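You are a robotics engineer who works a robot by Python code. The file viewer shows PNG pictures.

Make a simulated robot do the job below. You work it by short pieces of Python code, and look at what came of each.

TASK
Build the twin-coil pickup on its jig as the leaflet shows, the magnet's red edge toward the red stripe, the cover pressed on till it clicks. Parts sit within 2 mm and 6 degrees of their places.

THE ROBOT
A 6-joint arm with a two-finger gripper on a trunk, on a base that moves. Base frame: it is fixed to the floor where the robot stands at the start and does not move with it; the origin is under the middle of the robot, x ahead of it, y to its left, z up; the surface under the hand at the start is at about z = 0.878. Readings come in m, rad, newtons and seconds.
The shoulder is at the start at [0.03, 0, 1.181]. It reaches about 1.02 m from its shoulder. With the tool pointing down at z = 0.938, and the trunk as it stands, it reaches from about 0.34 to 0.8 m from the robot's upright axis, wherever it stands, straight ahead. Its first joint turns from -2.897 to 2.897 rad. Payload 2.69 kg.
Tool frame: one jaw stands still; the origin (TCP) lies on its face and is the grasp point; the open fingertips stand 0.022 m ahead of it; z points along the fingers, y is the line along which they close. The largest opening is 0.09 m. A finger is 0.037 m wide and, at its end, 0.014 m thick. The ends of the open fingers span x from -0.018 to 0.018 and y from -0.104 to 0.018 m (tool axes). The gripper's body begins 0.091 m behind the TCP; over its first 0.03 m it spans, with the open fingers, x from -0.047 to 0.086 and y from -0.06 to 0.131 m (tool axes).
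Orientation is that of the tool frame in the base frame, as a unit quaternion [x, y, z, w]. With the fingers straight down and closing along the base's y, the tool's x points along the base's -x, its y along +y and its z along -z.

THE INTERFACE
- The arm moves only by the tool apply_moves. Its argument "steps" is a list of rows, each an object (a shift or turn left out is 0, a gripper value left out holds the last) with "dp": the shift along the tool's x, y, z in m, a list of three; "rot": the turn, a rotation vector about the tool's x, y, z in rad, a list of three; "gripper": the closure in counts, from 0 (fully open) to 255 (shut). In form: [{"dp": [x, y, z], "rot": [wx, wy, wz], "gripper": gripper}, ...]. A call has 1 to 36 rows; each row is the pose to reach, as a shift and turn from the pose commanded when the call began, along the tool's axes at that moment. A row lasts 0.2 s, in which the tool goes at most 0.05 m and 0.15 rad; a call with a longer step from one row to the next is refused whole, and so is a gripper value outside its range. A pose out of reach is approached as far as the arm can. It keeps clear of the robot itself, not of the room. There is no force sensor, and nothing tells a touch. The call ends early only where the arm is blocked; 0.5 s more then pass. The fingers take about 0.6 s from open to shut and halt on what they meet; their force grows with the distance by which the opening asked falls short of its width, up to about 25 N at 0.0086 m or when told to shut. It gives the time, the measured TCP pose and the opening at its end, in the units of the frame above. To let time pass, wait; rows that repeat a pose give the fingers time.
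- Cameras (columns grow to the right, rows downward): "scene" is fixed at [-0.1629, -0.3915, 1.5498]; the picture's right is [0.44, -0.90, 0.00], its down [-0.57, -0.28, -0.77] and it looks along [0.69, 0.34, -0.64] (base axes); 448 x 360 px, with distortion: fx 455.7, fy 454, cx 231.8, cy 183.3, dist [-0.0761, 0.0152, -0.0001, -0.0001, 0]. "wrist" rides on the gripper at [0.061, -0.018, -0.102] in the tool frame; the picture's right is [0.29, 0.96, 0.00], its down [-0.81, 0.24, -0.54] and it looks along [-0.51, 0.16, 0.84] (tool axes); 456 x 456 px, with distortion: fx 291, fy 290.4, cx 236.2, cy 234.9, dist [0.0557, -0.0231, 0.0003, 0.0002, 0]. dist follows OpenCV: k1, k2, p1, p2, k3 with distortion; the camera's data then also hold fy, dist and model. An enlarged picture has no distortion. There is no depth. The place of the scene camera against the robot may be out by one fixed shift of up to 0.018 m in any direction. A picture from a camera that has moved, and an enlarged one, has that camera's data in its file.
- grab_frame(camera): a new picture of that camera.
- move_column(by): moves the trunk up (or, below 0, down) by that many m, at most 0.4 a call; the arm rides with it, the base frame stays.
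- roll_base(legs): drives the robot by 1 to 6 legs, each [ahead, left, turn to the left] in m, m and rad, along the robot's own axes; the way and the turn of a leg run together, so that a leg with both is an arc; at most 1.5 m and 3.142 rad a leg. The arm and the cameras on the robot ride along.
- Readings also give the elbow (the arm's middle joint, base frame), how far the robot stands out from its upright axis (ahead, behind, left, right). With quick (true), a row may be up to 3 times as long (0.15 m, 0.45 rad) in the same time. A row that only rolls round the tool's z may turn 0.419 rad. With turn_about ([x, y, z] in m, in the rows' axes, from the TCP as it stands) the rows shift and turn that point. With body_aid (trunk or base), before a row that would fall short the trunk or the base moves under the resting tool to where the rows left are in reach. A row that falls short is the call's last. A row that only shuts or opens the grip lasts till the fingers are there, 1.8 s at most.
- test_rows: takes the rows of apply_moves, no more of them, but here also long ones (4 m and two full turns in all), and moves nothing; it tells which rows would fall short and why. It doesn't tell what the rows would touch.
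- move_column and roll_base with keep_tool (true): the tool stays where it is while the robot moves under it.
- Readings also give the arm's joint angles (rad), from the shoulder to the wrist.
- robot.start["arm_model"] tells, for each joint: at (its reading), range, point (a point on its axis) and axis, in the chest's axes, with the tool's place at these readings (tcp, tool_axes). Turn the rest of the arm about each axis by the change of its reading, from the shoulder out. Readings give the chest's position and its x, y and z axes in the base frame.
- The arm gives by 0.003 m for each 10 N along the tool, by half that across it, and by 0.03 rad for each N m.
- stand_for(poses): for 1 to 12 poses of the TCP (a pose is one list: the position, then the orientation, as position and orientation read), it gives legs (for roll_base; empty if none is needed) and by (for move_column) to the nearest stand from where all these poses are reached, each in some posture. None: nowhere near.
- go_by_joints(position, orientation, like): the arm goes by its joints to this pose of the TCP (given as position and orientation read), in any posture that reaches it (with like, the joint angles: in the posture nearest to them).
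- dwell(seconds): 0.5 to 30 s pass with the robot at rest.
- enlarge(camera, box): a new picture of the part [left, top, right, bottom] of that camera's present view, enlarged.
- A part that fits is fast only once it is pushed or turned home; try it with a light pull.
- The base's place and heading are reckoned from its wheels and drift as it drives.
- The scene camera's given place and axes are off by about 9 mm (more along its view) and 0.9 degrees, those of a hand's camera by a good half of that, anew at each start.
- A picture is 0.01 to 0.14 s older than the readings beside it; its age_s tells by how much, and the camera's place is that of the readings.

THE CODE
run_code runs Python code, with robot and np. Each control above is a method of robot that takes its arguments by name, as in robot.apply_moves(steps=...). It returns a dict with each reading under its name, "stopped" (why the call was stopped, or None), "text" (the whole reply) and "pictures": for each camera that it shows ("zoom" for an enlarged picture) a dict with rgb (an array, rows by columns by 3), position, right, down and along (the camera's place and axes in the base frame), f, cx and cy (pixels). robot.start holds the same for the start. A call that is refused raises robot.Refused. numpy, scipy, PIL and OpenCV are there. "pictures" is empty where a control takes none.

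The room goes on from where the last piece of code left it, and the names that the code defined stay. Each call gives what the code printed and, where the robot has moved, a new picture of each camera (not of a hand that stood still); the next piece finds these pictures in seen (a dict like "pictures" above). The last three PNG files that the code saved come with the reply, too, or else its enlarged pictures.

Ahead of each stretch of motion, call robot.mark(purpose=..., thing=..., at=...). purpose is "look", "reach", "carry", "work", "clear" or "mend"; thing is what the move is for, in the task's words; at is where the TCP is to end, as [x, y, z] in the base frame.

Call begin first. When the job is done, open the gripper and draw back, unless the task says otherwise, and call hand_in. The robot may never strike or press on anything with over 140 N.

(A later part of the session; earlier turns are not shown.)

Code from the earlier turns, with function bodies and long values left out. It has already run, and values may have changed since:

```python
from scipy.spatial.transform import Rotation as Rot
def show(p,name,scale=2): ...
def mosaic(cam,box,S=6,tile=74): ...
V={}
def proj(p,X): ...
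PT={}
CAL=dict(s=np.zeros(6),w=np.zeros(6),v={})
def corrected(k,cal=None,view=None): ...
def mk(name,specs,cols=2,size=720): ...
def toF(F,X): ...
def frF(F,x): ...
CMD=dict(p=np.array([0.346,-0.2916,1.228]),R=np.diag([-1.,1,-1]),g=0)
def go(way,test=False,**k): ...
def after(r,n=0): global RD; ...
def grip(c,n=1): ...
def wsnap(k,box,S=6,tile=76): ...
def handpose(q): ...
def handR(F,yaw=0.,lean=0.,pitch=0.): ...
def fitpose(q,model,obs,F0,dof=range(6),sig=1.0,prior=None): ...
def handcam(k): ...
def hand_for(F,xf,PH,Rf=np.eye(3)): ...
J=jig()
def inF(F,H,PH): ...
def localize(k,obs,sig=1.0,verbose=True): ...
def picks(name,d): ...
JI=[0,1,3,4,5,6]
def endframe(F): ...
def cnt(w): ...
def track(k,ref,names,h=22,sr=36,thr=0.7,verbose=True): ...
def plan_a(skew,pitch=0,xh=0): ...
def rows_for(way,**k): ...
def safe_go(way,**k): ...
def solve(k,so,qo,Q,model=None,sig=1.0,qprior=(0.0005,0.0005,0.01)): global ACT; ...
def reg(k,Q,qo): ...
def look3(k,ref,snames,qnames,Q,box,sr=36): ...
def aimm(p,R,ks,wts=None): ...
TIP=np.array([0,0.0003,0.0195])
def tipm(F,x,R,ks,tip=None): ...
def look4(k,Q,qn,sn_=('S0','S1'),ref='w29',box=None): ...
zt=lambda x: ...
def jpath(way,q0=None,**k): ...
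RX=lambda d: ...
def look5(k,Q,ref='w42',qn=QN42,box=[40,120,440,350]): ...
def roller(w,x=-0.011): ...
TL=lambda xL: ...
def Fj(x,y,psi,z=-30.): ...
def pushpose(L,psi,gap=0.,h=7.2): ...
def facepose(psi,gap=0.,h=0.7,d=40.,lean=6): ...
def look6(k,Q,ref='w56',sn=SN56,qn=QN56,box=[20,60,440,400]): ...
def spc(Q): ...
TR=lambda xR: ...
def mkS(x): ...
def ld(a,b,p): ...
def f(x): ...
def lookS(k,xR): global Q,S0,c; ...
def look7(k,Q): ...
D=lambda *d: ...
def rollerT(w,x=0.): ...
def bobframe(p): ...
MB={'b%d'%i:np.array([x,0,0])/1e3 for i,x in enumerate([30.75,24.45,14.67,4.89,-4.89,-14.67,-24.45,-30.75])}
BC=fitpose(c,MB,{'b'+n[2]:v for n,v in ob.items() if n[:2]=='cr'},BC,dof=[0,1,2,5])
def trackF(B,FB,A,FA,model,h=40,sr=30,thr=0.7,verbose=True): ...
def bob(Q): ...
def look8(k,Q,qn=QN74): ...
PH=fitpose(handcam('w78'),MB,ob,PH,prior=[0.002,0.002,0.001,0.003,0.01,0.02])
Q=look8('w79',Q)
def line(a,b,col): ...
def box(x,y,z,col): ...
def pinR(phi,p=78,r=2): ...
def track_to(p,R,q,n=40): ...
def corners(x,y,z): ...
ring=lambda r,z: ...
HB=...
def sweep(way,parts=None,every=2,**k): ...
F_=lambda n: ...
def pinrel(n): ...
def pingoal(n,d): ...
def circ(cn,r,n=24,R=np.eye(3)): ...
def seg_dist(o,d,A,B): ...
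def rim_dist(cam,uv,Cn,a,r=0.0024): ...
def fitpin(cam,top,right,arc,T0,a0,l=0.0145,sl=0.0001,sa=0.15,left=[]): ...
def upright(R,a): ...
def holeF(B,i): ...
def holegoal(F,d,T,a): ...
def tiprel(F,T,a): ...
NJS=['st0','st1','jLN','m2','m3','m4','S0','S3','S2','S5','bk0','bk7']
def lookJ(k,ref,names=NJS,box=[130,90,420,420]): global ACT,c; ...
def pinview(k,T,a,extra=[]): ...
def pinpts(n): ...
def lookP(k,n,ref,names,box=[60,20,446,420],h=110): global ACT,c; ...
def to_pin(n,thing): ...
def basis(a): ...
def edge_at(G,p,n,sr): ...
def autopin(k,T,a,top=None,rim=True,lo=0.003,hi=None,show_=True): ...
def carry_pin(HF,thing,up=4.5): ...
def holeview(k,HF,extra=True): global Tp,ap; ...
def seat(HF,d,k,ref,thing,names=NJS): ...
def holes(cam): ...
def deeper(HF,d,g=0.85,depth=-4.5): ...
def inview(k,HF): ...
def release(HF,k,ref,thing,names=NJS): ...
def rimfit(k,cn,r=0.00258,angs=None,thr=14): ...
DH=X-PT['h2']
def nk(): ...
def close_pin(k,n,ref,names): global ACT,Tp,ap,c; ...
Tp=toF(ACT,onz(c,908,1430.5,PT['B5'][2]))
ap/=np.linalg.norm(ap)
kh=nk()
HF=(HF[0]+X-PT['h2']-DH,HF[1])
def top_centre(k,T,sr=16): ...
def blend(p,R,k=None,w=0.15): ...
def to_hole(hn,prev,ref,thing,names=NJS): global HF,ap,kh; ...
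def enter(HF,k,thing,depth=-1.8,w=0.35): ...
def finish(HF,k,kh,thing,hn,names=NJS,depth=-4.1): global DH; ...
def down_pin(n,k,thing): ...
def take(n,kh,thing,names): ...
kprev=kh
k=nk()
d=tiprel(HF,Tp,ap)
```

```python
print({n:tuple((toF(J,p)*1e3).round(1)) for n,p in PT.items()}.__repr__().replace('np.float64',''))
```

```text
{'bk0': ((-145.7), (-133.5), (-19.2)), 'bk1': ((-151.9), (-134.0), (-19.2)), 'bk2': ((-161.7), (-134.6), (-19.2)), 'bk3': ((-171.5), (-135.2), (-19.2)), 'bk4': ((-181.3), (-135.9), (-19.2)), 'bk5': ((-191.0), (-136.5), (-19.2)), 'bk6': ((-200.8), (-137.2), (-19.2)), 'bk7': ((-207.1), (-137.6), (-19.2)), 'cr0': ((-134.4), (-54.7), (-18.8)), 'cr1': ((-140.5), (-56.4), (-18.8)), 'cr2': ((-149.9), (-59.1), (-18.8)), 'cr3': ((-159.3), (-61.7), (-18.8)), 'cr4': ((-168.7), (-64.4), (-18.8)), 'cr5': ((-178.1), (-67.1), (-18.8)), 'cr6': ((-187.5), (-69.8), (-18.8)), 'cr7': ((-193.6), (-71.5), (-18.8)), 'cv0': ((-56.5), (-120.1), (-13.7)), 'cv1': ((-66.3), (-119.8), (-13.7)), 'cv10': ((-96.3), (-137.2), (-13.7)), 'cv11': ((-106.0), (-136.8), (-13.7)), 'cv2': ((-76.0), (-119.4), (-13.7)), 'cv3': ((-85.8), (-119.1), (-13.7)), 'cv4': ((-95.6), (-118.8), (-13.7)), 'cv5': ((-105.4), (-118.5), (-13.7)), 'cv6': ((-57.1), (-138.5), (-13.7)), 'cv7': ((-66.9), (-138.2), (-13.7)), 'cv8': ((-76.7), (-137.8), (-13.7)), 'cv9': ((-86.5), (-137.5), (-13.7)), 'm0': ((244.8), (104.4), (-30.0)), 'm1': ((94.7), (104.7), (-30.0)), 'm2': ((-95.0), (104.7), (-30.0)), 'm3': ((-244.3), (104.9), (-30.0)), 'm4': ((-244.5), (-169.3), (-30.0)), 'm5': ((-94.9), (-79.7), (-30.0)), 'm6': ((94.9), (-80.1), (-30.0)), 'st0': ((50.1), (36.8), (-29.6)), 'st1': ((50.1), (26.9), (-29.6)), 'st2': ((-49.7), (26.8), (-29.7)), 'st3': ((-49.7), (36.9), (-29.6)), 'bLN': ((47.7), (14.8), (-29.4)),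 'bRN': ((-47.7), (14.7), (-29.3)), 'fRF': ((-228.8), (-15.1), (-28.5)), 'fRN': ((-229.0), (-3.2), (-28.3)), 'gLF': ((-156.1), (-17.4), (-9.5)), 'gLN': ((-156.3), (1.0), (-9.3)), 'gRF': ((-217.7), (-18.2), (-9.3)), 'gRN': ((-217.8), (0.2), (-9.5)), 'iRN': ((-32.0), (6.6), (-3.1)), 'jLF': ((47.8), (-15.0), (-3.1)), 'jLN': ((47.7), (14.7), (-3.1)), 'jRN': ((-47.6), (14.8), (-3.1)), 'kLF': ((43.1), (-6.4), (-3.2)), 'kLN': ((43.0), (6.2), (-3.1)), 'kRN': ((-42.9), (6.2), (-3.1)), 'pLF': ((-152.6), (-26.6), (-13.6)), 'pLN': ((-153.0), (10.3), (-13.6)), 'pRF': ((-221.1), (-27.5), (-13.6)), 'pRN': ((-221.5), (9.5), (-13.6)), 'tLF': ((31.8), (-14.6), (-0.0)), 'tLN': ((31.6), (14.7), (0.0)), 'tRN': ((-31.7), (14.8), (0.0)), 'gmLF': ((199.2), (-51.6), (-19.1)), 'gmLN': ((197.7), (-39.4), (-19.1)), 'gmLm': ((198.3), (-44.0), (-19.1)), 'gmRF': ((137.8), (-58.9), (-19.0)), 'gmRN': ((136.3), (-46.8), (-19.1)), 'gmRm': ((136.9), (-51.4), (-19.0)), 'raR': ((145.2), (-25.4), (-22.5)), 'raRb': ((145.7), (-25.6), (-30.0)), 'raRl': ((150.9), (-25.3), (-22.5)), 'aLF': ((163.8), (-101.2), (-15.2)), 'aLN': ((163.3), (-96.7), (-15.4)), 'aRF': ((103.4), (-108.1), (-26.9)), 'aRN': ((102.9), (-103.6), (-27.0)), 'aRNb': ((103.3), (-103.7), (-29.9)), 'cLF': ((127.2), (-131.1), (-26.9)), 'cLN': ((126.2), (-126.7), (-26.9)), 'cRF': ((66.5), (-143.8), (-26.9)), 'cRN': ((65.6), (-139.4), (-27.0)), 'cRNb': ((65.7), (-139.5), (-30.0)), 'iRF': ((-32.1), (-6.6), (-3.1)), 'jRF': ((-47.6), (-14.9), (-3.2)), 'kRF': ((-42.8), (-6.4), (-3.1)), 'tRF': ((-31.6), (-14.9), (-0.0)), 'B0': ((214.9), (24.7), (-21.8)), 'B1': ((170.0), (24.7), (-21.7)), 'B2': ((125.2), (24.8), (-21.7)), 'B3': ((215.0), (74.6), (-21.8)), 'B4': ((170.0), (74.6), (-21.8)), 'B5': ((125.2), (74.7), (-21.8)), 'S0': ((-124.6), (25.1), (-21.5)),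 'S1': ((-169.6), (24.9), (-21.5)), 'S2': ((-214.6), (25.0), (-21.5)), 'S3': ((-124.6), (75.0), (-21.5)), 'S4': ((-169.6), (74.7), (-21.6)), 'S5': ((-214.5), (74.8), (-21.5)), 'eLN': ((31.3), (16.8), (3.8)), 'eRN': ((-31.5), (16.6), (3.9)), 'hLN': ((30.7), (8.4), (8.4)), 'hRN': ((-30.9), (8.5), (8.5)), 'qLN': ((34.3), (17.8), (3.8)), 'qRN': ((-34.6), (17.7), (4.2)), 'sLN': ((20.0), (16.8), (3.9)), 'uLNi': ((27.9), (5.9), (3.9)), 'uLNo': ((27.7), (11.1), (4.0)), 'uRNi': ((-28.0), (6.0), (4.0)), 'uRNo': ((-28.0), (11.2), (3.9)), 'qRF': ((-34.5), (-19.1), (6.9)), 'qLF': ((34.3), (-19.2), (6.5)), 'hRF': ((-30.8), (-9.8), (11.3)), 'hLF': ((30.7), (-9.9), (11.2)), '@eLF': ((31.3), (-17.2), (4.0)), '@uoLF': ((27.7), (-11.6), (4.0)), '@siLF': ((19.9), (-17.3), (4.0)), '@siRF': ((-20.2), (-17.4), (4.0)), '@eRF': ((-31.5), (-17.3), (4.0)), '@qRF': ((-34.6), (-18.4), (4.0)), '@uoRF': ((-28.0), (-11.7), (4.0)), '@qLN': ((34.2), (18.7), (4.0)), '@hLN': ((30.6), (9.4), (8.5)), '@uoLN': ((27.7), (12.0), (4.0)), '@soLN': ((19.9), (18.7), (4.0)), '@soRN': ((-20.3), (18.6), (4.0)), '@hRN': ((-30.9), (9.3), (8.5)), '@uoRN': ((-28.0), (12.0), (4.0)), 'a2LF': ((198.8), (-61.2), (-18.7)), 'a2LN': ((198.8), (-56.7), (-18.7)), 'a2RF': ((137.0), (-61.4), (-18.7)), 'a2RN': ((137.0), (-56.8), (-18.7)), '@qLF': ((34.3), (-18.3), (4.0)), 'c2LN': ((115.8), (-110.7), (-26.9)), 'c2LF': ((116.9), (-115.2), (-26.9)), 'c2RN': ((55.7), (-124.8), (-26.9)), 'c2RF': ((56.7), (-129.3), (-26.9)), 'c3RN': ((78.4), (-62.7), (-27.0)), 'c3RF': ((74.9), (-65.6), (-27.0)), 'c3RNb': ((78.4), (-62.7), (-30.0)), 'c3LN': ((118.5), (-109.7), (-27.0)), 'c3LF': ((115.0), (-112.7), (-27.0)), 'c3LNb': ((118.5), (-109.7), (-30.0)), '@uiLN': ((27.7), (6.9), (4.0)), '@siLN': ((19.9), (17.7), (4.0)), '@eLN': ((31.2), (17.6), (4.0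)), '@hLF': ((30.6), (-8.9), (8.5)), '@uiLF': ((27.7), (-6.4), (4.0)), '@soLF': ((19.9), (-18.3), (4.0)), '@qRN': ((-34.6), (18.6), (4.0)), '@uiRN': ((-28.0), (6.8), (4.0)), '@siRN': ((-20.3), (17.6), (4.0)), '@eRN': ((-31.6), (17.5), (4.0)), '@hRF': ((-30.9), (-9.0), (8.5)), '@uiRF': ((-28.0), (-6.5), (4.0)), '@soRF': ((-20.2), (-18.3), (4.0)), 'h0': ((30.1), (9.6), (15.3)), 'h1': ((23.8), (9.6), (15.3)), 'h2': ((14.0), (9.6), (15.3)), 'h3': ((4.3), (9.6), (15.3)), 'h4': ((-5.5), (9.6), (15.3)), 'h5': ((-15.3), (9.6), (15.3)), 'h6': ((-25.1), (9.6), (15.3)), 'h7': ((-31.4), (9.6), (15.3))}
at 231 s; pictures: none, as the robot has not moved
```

```python
print(RD['joint angles'],JI,CMD['p'],toF(J,CMD['p'])*1e3)
print({n:(v.min(0)*1e3).round().tolist()+(v.max(0)*1e3).round().tolist() for n,v in HB.items()})
print(TIP,PH,MB,list(BC) if hasattr(BC,'__len__') else BC)
m=mosaic('scene',[230,10,420,200]); show(m,'a.png',1)
```

```text
[-0.112, 0.895, 0.0, 2.171, -1.534, 1.246, -0.176] [0, 1, 3, 4, 5, 6] [ 0.4622 -0.1802  0.9557] [-24.2469   8.5149  36.3823]
{'fixed': [-18.0, 0.0, -90.0, 18.0, 18.0, 20.0], 'moving': [-18.0, -90.0, -90.0, 18.0, -5.0, 8.0], 'body': [-25.0, -60.0, -145.0, 25.0, 25.0, -91.0], 'blob': [-47.0, 85.0, -160.0, 47.0, 131.0, -91.0], 'cam': [45.0, -35.0, -135.0, 86.0, 5.0, -95.0], 'wrist': [-58.0, -58.0, -285.0, 58.0, 58.0, -145.0]}
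[0.     0.0003 0.0195] (array([ 0.    , -0.0336,  0.0062]), array([[ 0.0061,  1.    , -0.005 ],
       [ 0.9921, -0.0054,  0.1257],
       [ 0.1256, -0.0058, -0.9921]])) {'b0': array([0.0307, 0.    , 0.    ]), 'b1': array([0.0244, 0.    , 0.    ]), 'b2': array([0.0147, 0.    , 0.    ]), 'b3': array([0.0049, 0.    , 0.    ]), 'b4': array([-0.0049,  0.    ,  0.    ]), 'b5': array([-0.0147,  0.    ,  0.    ]), 'b6': array([-0.0244,  0.    ,  0.    ]), 'b7': array([-0.0307,  0.    ,  0.    ])} [array([ 0.4706, -0.337 ,  0.9005]), array([[ 0.1429, -0.9897,  0.    ],
       [ 0.9897,  0.1429,  0.    ],
       [ 0.    ,  0.    ,  1.    ]])]
at 231 s; pictures: a.png
```

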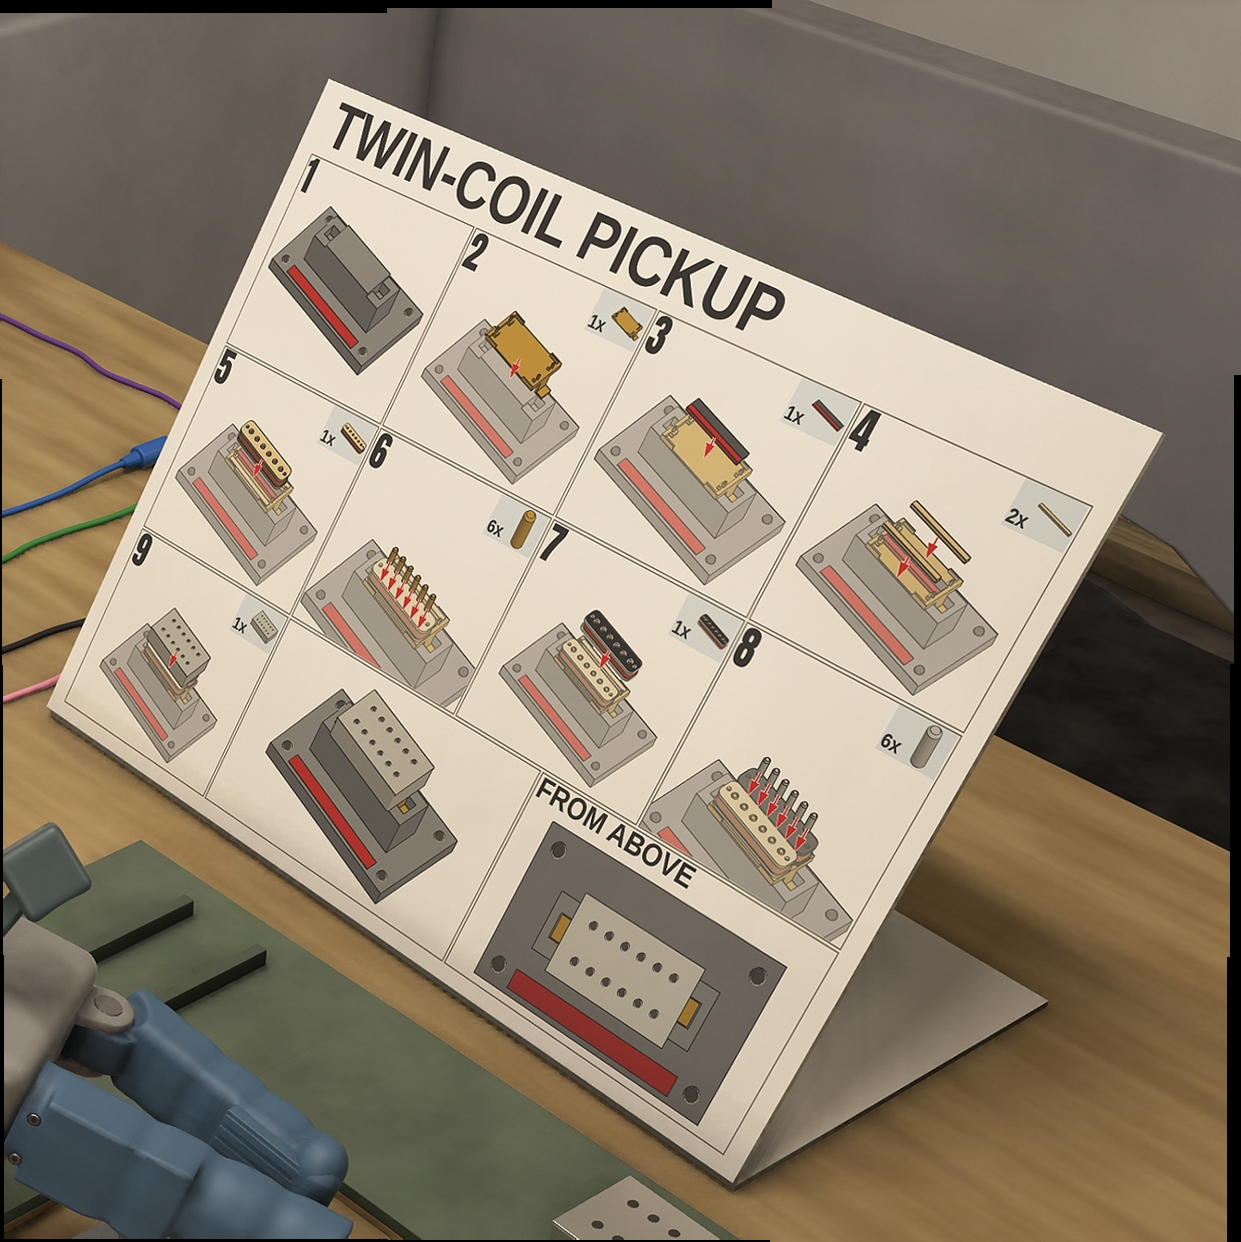

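```python
wsnap('p47',[20,60,420,420]); CAL['v']['p47']=CAL['v']['p46']; c=corrected('p47')
bk=np.array([PT['bk%d'%i] for i in range(8)]); cv_=np.array([PT['cv%d'%i] for i in range(12)])
hh=np.array([PT['h%d'%i]+DH for i in range(8)])
mk('a.png',[('p47',*proj(c,bk.mean(0)),190,proj(c,bk),2.2),('p47',*proj(c,cv_.mean(0)),420,proj(c,cv_),1.4),('p47',*proj(c,hh.mean(0)),480,proj(c,hh),1.3)],cols=2,size=720)
print([k for k in V if k.startswith('w')][-15:])
```

```text
['w65', 'w66', 'w67', 'w68', 'w69', 'w70', 'w71', 'w72', 'w73', 'w74', 'w75', 'w76', 'w77', 'w78', 'w79']
at 231 s; pictures: a.png
```

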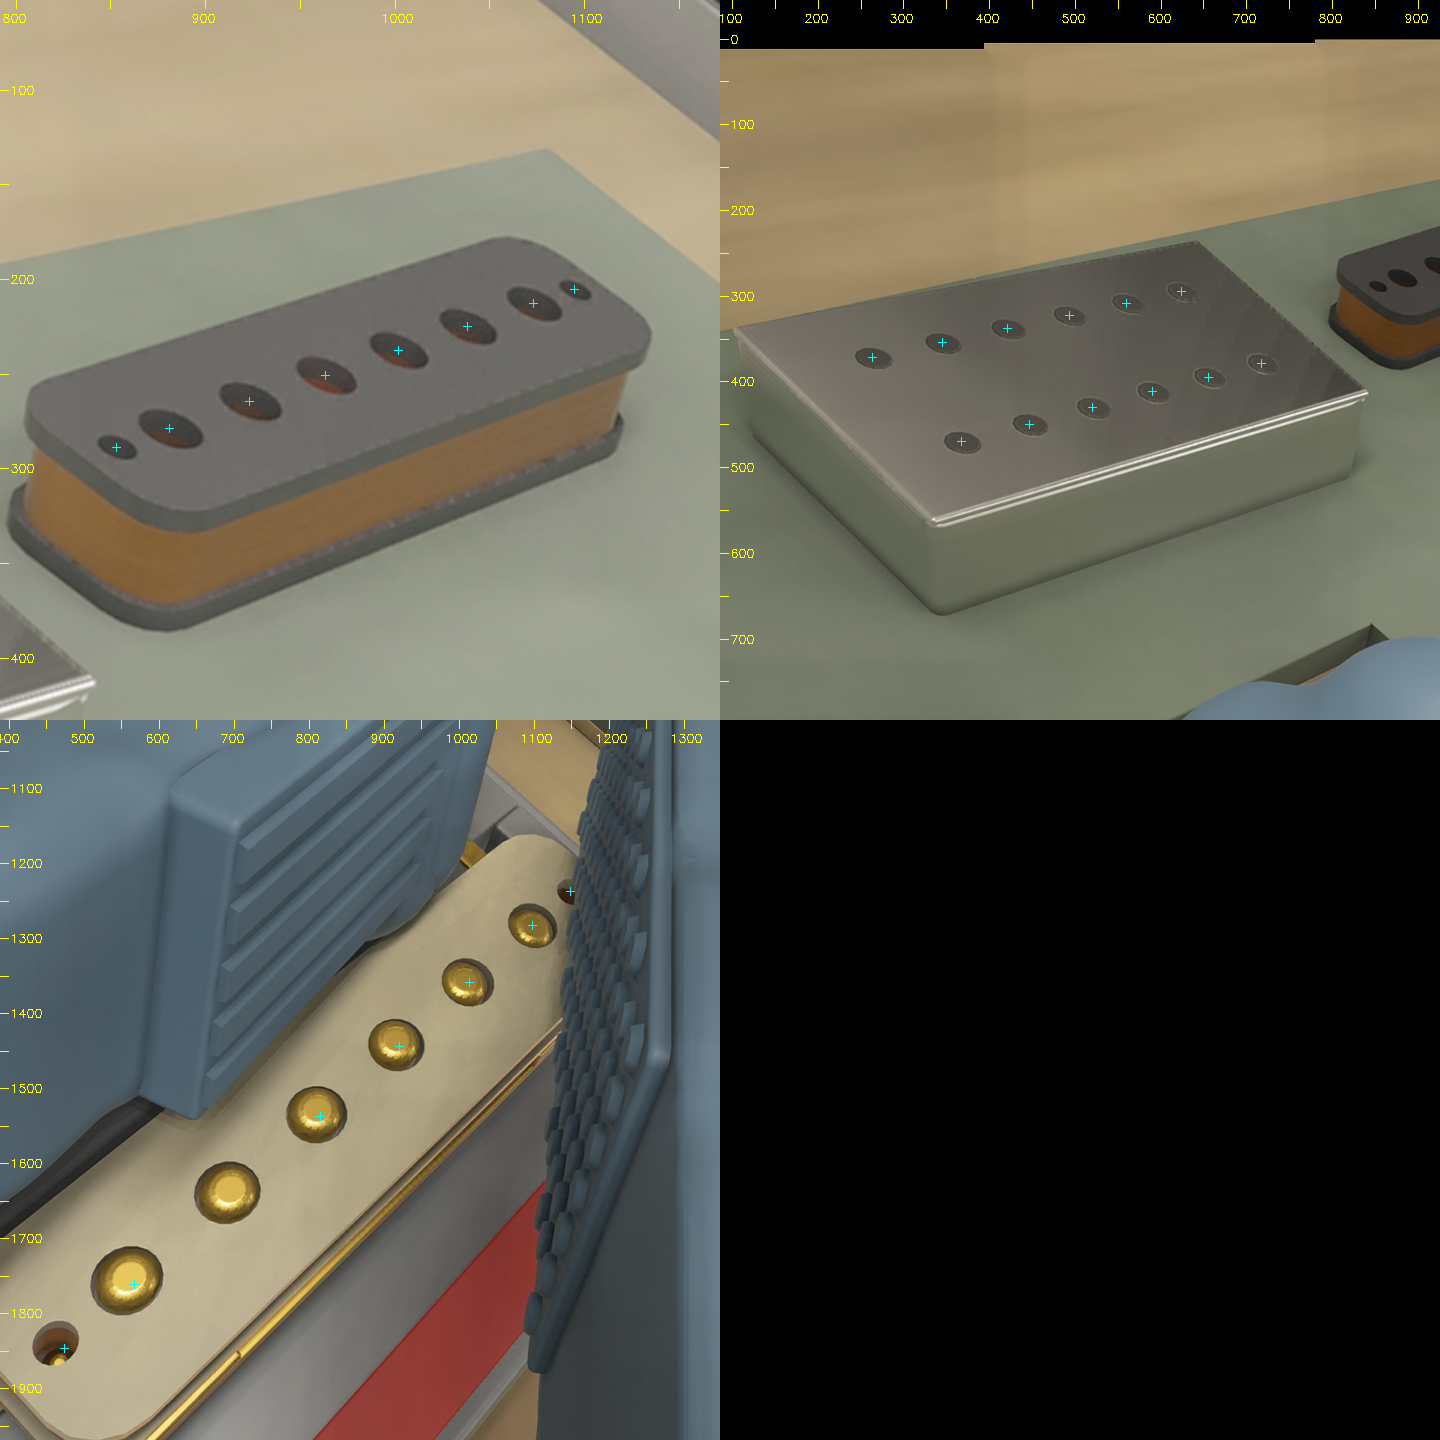

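```python
BK=bobframe('bk'); RB=handR(endframe(BK),lean=7.5); VK=['w75','w76','w77','w78','w79']
for k in ['w70','w71','w72','w73']+VK:
    H=handpose(corrected(k)); c_=V[k]['cmd']; print(k,((H[0]-c_[0])*1e3).round(1),(Rot.from_matrix(H[1]@c_[1].T).as_rotvec()*1e3).round(1),(toF(J,H[0])*1e3).round())
ph,Rh=tipm(BK,[37.0,-7,9],RB,['w70','w71','w72'])
from scipy.spatial.transform import Slerp
sl=Slerp([0,1],Rot.from_matrix([CMD['R'],Rh])); print('angle',Rot.from_matrix(Rh@CMD['R'].T).magnitude())
P0=CMD['p'].copy(); up=P0+[0,0,0.012]; over=ph+[0,0,0.03]
m1=up+0.25*(over-up); m1[2]=up[2]+0.02; m2=up+0.75*(over-up); m2[2]=up[2]+0.018
way=[(up,None,None,0.008),(m1,sl(0.28).as_matrix(),cnt(0.03),0.03),(m2,sl(0.78).as_matrix(),cnt(0.065),0.03),(over,Rh,cnt(0.075),0.025),(ph,Rh,None,0.012)]
q=jpath(way); sweep(way); go(way,test=True)
```

```text
w70 [-0.5  0.9 -0.5] [ 2.4  6.6 -6. ] [34. 27. 29.]
w71 [-1.6  0.5  1.5] [ 1.9  6.3 -5.5] [-133.  -53.   12.]
w72 [-1.2  3.1 -0.3] [ 0.2  1.5 -2.7] [-129.  -53.   -8.]
w73 [-1.1  1.7 -1. ] [ 1.2 -0.2 -2.4] [-130.  -54.   -9.]
w75 [-0.5  2.3 -1.8] [-4.9  0.8  0.6] [32.  8. 31.]
w76 [-0.5  1.9 -1.2] [-5.4  1.4  0.7] [32.  9. 31.]
w77 [-0.2  1.8 -0.3] [-6.   2.3  0.4] [32.  9. 28.]
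w78 [-0.6  1.8 -0.2] [-5.3  0.3  0.9] [32.  9. 26.]
w79 [-0.4  2.  -0.7] [2.5 6.2 1.3] [33.  9. 25.]
angle 2.392532447926954
25 min [-0.11  0.76  1.45 -1.53  0.82 -0.41] max [ 0.64  0.9   2.17  0.17  1.25 -0.19] end [ 0.64  0.9   1.46  0.17  0.82 -0.41] largest step [0.04 0.03 0.05 0.1  0.03 0.02]
0 fixed [-36, 4, 18] moving [20, -67, 13] body [88, 6, 41] blob [17, 135, 34] cam [62, 12, 110] wrist [154, 116, 51]
2 fixed [-36, 3, 27] moving [17, -70, 26] body [87, 0, 55] blob [23, 132, 44] cam [59, 9, 124] wrist [158, 107, 65]
4 fixed [-48, 9, 35] moving [-32, -10, 42] body [47, 48, 77] blob [25, 151, 52] cam [26, 25, 143] wrist [105, 41, 92]
6 fixed [-56, -9, 40] moving [-45, -30, 49] body [38, 15, 93] blob [41, 117, 59] cam [4, 1, 156] wrist [92, -2, 116]
8 fixed [-62, -26, 39] moving [-56, -48, 51] body [27, -16, 104] blob [55, 81, 65] cam [-17, -18, 162] wrist [72, -22, 135]
10 fixed [-68, -44, 38] moving [-68, -65, 52] body [12, -46, 115] blob [64, 40, 76] cam [-39, -35, 166] wrist [50, -58, 153]
12 fixed [-74, -63, 38] moving [-81, -83, 54] body [-8, -75, 126] blob [65, -3, 90] cam [-62, -49, 168] wrist [22, -90, 170]
14 fixed [-82, -84, 40] moving [-95, -101, 55] body [-32, -101, 137] blob [58, -48, 108] cam [-85, -63, 169] wrist [-12, -118, 185]
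16 fixed [-92, -107, 41] moving [-109, -119, 55] body [-59, -124, 146] blob [43, -92, 128] cam [-107, -74, 168] wrist [-50, -141, 197]
18 fixed [-107, -134, 37] moving [-128, -142, 49] body [-93, -149, 146] blob [15, -138, 142] cam [-132, -89, 158] wrist [-110, -173, 199]
20 fixed [-138, -159, 23] moving [-228, -169, 25] body [-208, -175, 126] blob [-62, -181, 141] cam [-192, -102, 133] wrist [-194, -148, 182]
22 fixed [-141, -124, 5] moving [-232, -130, 4] body [-216, -122, 106] blob [-74, -89, 125] cam [-196, -59, 113] wrist [-198, -145, 163]
24 fixed [-141, -124, -11] moving [-232, -130, -11] body [-216, -122, 91] blob [-74, -89, 110] cam [-196, -59, 98] wrist [-198, -145, 148]
25 every row is in reach
at 231 s; pictures: scene, wrist
```

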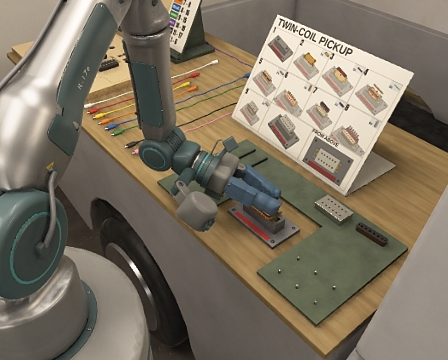

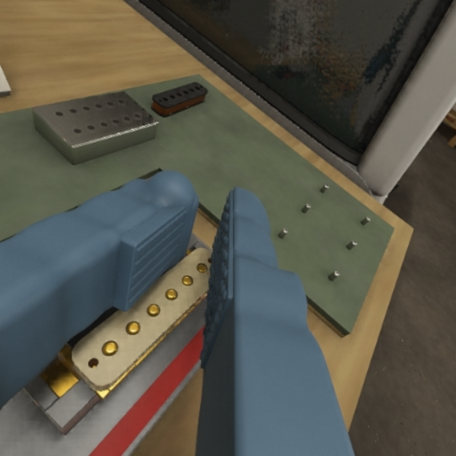

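```python
robot.mark(purpose='reach',thing='black bobbin',at=[float(x) for x in ph])
go(way)
wsnap('w80',[0,60,440,420]); c=corrected('w80')
mk('a.png',[('w80',*proj(c,bk.mean(0)),560,proj(c,bk),2.0)],cols=1,size=1120)
```

```text
rows 25 t 237.5 stopped None pos [0.55, -0.35, 0.9288] pos-cmd mm [-1.3 -0.2  0.6] rot mrad [0.  1.4 5.2] width 0.0739
at 238 s; pictures: scene, wrist, a.png
```

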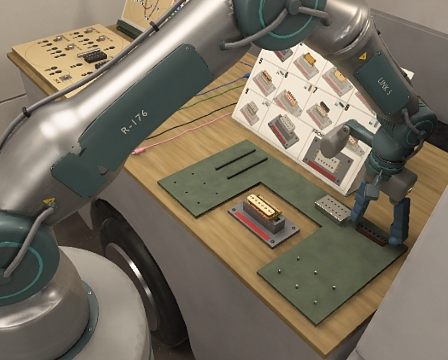

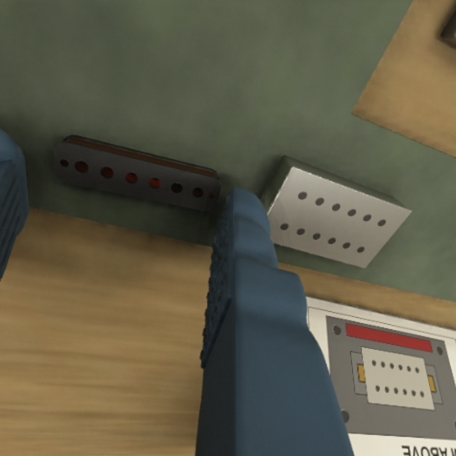

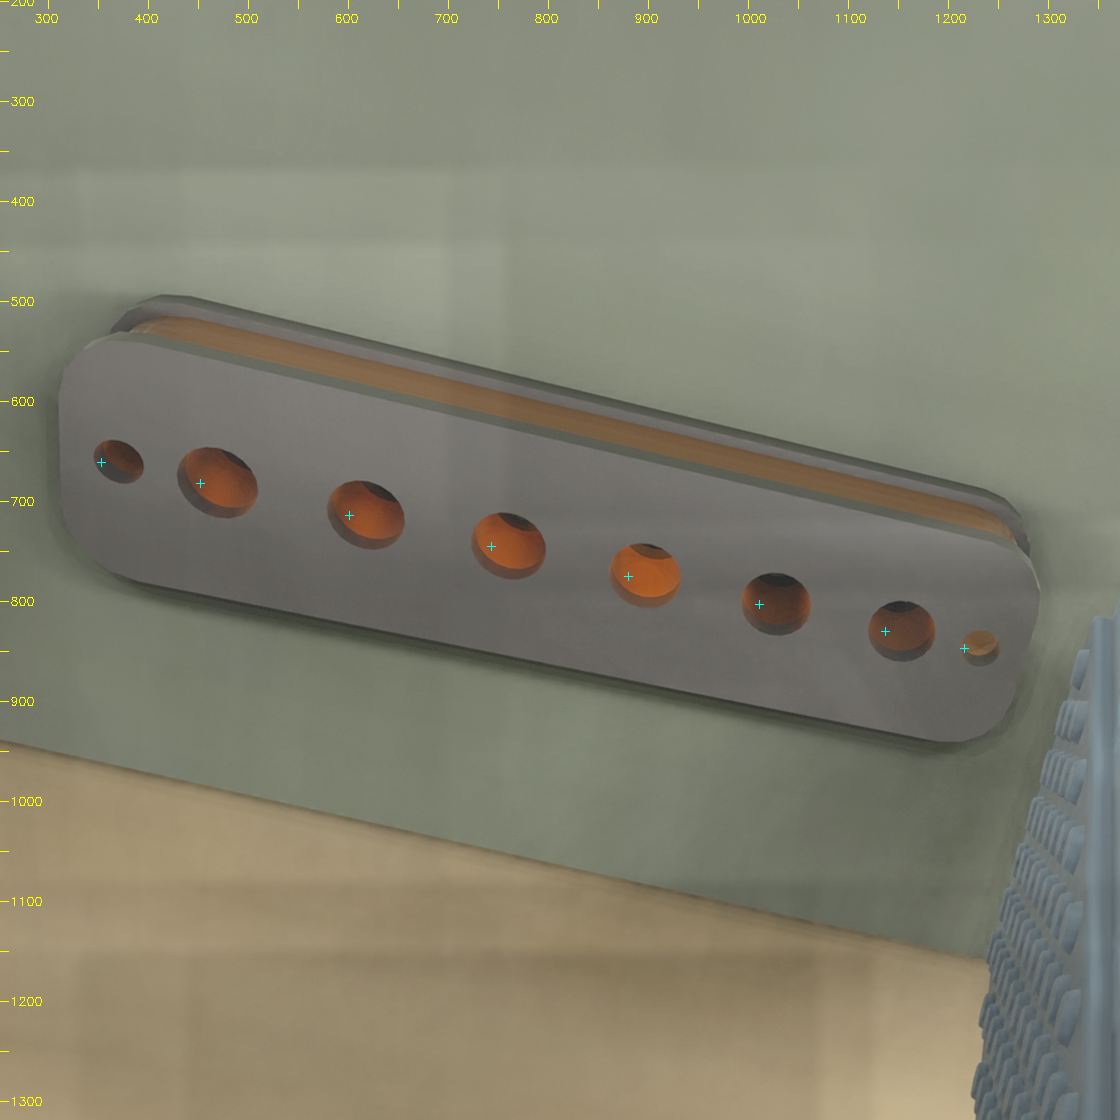

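```python
ob=picks('a.png',dict(bk7=(119,461),bk6=(218,482),bk5=(366,514),bk4=(509,545),bk3=(645,575),bk2=(776,604),bk1=(902,631),bk0=(980,648)))
ACT=localize('w80',ob); c=corrected('w80')
ob2={}
for i in range(8):
    X,e=rimfit('w80',PT['bk%d'%i],r=0.00155 if i in(0,7) else 0.00258); ob2['bk%d'%i]=proj(c,X); print(i,(ob2['bk%d'%i]-ob['bk%d'%i]).round(1),round(e,2),end='; ')
for i in range(12):
    X,e=rimfit('w80',PT['cv%d'%i],r=0.0021); ob2['cv%d'%i]=proj(c,X); print(i,((X-PT['cv%d'%i])*1e3).round(1),round(e,2),end='; ')
print()
ACT=localize('w80',ob2); c=corrected('w80')
print('tip',(toF(BK,frF(ACT,TIP))*1e3).round(2),'roller',(toF(BK,frF(ACT,rollerT(RD['gripper_width'],0.007)))*1e3).round(2),Rot.from_matrix(ACT[1]@RB.T).as_rotvec(degrees=True).round(2))
mk('a.png',[('w80',*proj(c,cv_.mean(0)),520,proj(c,cv_),1.3)],cols=1,size=1040)
```

```text
loc [-0.   -1.24 -0.29 -0.7   0.2   1.1 ] res {'bk7': 0.4, 'bk6': 0.3, 'bk5': 0.8, 'bk4': 0.4, 'bk3': 0.3, 'bk2': 0.4, 'bk1': 0.2, 'bk0': 0.3}
w80 hand-cmd mm [-1.19  0.98 -1.28] mrad [1.8 1.8 2.4]
0 [-0.4  0.1] 0.02; 1 [-0.5  0.1] 0.03; 2 [-0.3 -0. ] 0.03; 3 [-0.2  0.6] 0.04; 4 [-0.9  0.8] 0.03; 5 [-0.4  0.9] 0.03; 6 [-0.8  0.7] 0.03; 7 [-0.6  0.4] 0.02; 0 [-0.1  0.2  0. ] 0.07; 1 [-0.1  0.2  0. ] 0.08; 2 [-0.1  0.1  0. ] 0.07; 3 [-0.1  0.1  0. ] 0.07; 4 [-0.1  0.1  0. ] 0.07; 5 [-0.1  0.1  0. ] 0.07; 6 [0.  0.3 0. ] 0.08; 7 [-0.1  0.2  0. ] 0.08; 8 [-0.1  0.2  0. ] 0.08; 9 [-0.   0.1  0. ] 0.08; 10 [-0.1  0.1  0. ] 0.06; 11 [-0.1  0.1  0. ] 0.07; 
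loc [ 0.09 -1.26 -0.45 -1.18  0.62 -0.75] res {'bk0': 0.6, 'bk1': 0.5, 'bk2': 0.3, 'bk3': 0.3, 'bk4': 0.2, 'bk5': 0.3, 'bk6': 0.3, 'bk7': 0.6, 'cv0': 0.1, 'cv1': 0.1, 'cv2': 0.2, 'cv3': 0.3, 'cv4': 0.4, 'cv5': 0.6, 'cv6': 0.5, 'cv7': 0.1, 'cv8': 0.2, 'cv9': 0.1, 'cv10': 0.6, 'cv11': 0.2}
w80 hand-cmd mm [-1.09  0.97 -1.44] mrad [1.4 2.3 0.6]
tip [36.51 -7.24  7.33] roller [-45.99  -0.67  13.77] [-0.01 -0.15  0.31]
at 238 s; pictures: a.png
```

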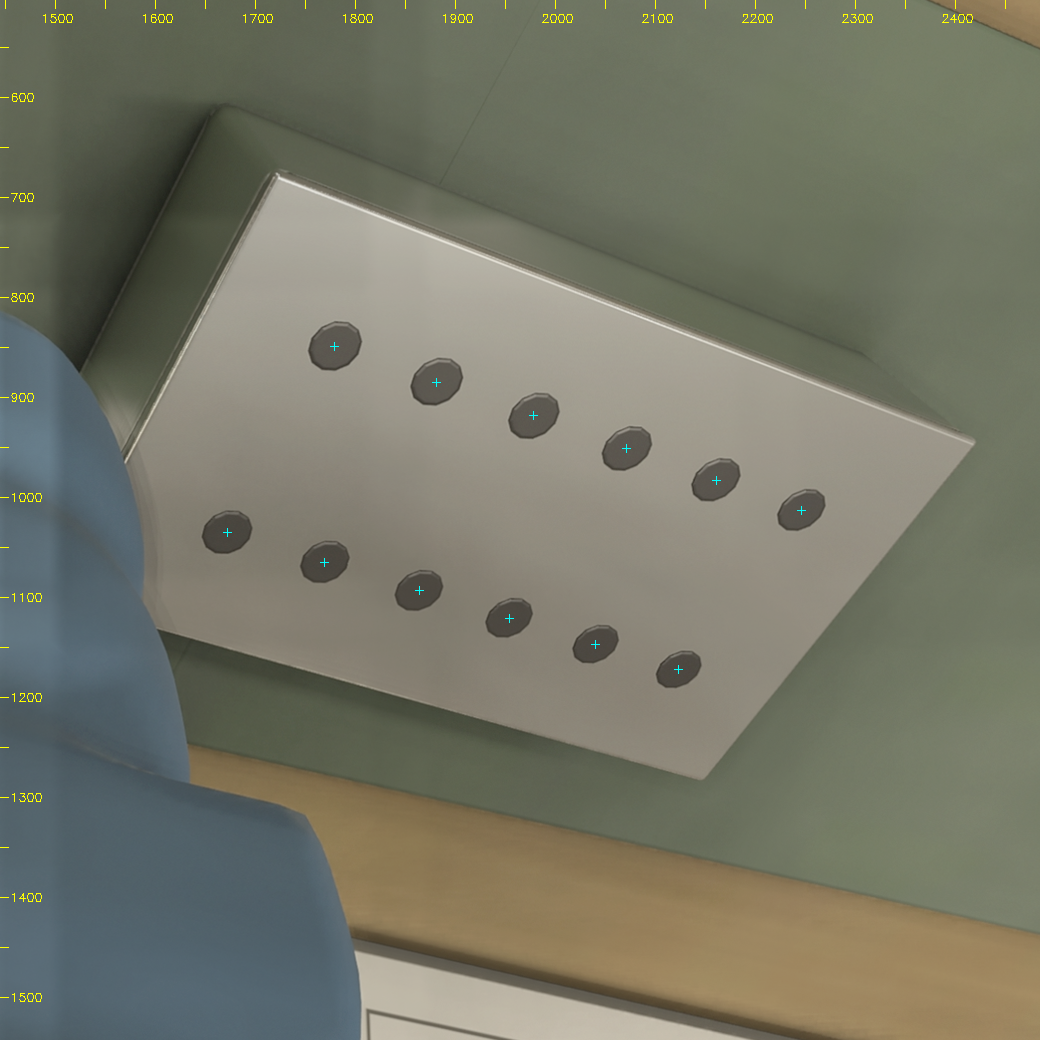

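```python
pg,Rg=tipm(BK,[36.8,-7,-7.2],RB,['w80','w80','w72','w73'])
robot.mark(purpose='reach',thing='black bobbin',at=[float(x) for x in pg])
go([(pg,Rg,None,0.005)])
wsnap('w81',[0,60,440,420]); NK=['bk%d'%i for i in range(1,8)]+['cv0','cv2','cv4','cv6','cv8']
ACT=localize('w81',track('w81','w80',NK,h=34,verbose=False)); c=corrected('w81')
print('tip',(toF(BK,frF(ACT,TIP))*1e3).round(2),'roller',(toF(BK,frF(ACT,rollerT(0.0675,0.007)))*1e3).round(2),Rot.from_matrix(ACT[1]@RB.T).as_rotvec(degrees=True).round(2))
mk('a.png',[('w81',*proj(c,bk.mean(0)),700,proj(c,bk),2.0)],cols=1,size=980)
```

```text
rows 4 t 238.7 stopped None pos [0.5506, -0.3479, 0.913] pos-cmd mm [-0.6  2.3 -0.3] rot mrad [-0.2 -1.3 -1.2] width 0.0739
loc [ 0.27  0.51  0.91  0.48 -0.09 -0.59] res {'bk1': 0.2, 'bk2': 0.4, 'bk3': 0.4, 'bk4': 0.6, 'bk5': 0.3, 'bk6': 0.0, 'bk7': 0.7, 'cv0': 0.1, 'cv2': 0.1, 'cv4': 0.1, 'cv6': 0.1, 'cv8': 0.1}
w81 hand-cmd mm [-0.98  2.49 -1.71] mrad [ 2.3  0.3 -4. ]
tip [37.62 -6.86 -7.86] roller [-38.18   0.37  -2.86] [ 0.07 -0.07 -0.17]
at 239 s; pictures: scene, wrist, a.png
```

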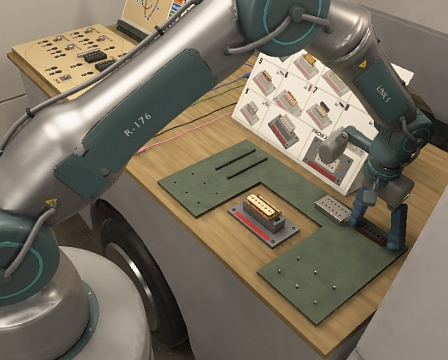

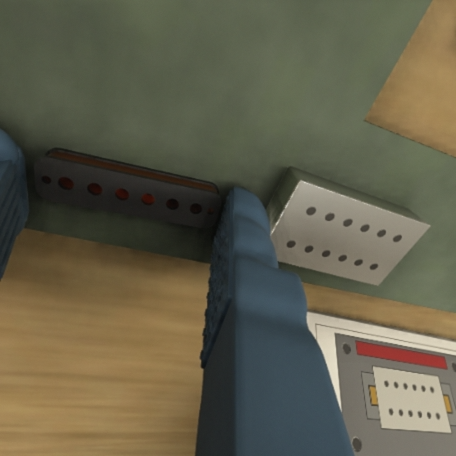

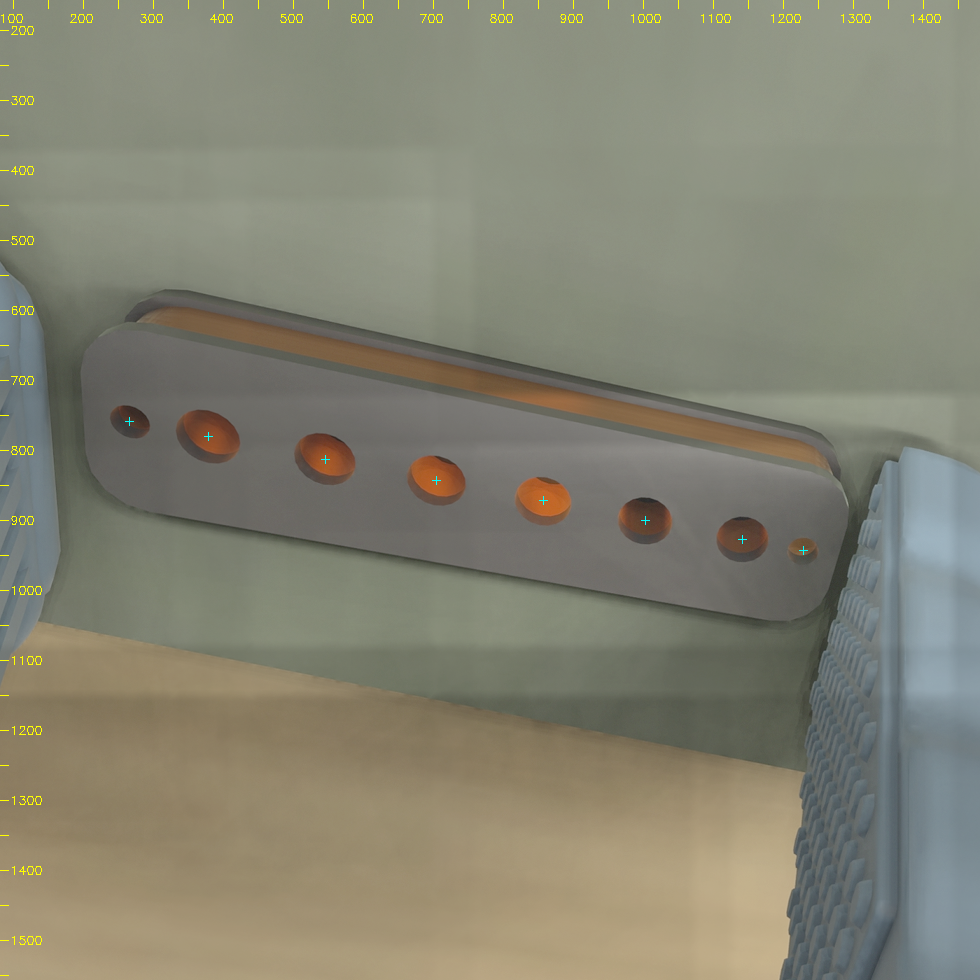

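```python
grip(cnt(0.0635))
wsnap('w82',[0,60,440,420])
ACT=localize('w82',track('w82','w81',['cv0','cv1','cv2','cv3','cv4','cv6','cv7','cv8','cv9'],h=34,verbose=False)); c=corrected('w82')
F0=(BK[0]+BK[1]@[0.002,0,0],BK[1]); PH0=(toF(ACT,F0[0]),ACT[1].T@F0[1])
obs=trackF(handcam('w82'),PH0,corrected('w81'),BK,MB,sr=45)
PH=fitpose(handcam('w82'),MB,obs,PH0,prior=[.002,.002,.001,.01,.02,.03]); inF(BK,ACT,PH); print(PH[0]*1e3)
mk('a.png',[('w82',*proj(handcam('w82'),PH[0]),700,proj(handcam('w82'),frF(PH,np.array(list(MB.values())))),2.0)],cols=1,size=980)
```

```text
rows 1 t 239.5 stopped None pos [0.5511, -0.3486, 0.9127] pos-cmd mm [-0.1  1.6 -0.6] rot mrad [-1.8  1.  -1.1] width 0.0677
loc [-0.29 -0.15 -0.26  0.01  0.03  0.09] res {'cv0': 0.1, 'cv1': 0.1, 'cv2': 0.1, 'cv3': 0.1, 'cv4': 0.1, 'cv6': 0.1, 'cv7': 0.0, 'cv8': 0.0, 'cv9': 0.1}
w82 hand-cmd mm [-0.67  2.42 -1.17] mrad [ 1.1  1.7 -3.8]
ncc {'b0': 0.51, 'b1': 0.92, 'b2': 0.98, 'b3': 0.8, 'b4': 0.93, 'b5': 0.98, 'b6': 0.99, 'b7': 0.98}
fit rms px 0.13 delta [ 0.38  0.02  0.3  -0.   -8.56 -0.69]
part at mm [2.38 0.02 0.3 ] deg [-0.   -0.49 -0.04]
[  7.0887 -33.6821   7.3404]
at 240 s; pictures: scene, wrist, a.png
```

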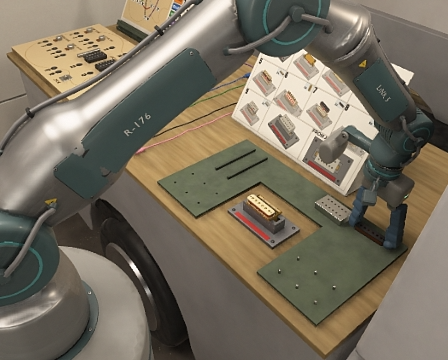

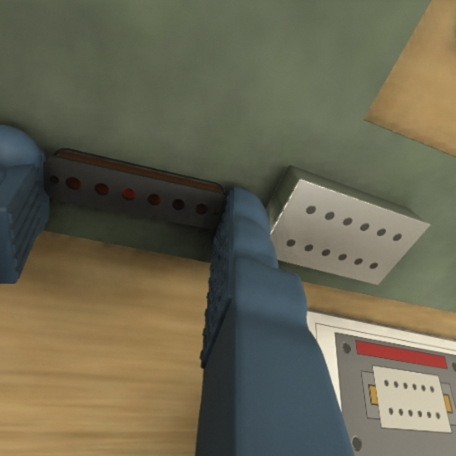

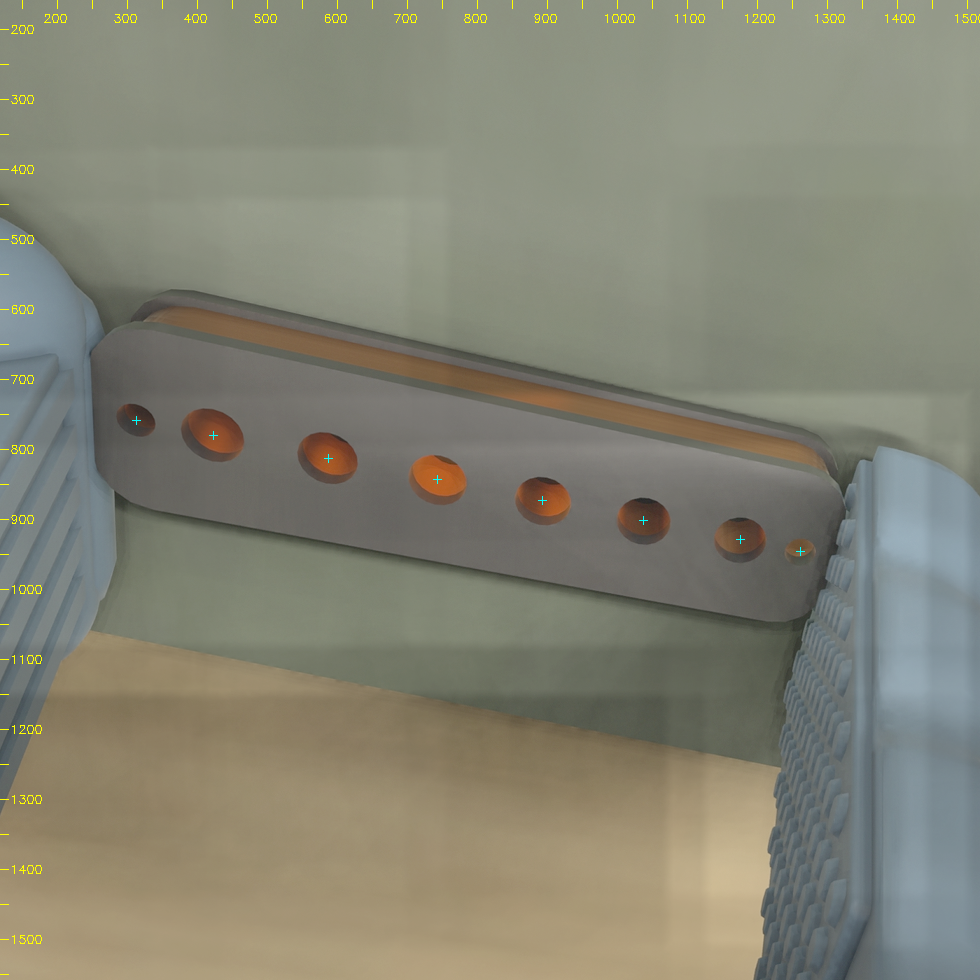

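```python
print((toF(J,Q[0])*1e3).round(2),Rot.from_matrix(J[1].T@Q[1]).as_rotvec(degrees=True).round(2))
Q=(frF(J,np.array([0.9,0.4,toF(J,Q[0])[2]*1e3])/1e3),Q[1])
VK=['w75','w76','w77','w78']
def bgoal(d,ks,wts=None): return aimm(*hand_for(Q,np.array([d[0],-9.15+d[1],d[2]])/1e3,PH),ks,wts)
pc,Rc=bgoal([0,-2.6,24.2],VK); P0=CMD['p'].copy()
a_=P0+[0,0,0.012]; b_=P0+0.15*(pc-P0); b_[2]=P0[2]+0.036; m_=bgoal([-22,-26,32],VK)[0]; n_=bgoal([-2,-6,28],VK)[0]
way=[(a_,None,None,0.007),(b_,None,None,0.022),(m_,Rc,None,0.035),(n_,Rc,None,0.018),(pc,Rc,None,0.005)]
robot.mark(purpose='carry',thing='black bobbin',at=[float(x) for x in pc])
safe_go(way)
wsnap('w83',[0,20,456,420]); c=corrected('w83')
show(V['w83'],'a.png',0.5)
```

```text
[-0.32  0.33  0.1 ] [0.   0.   0.06]
rows 13 t 242.5 stopped None pos [0.5114, -0.1372, 0.9576] pos-cmd mm [0.5 3.3 1.7] rot mrad [5.  0.4 0.1] width 0.0677
at 243 s; pictures: scene, wrist, a.png
```

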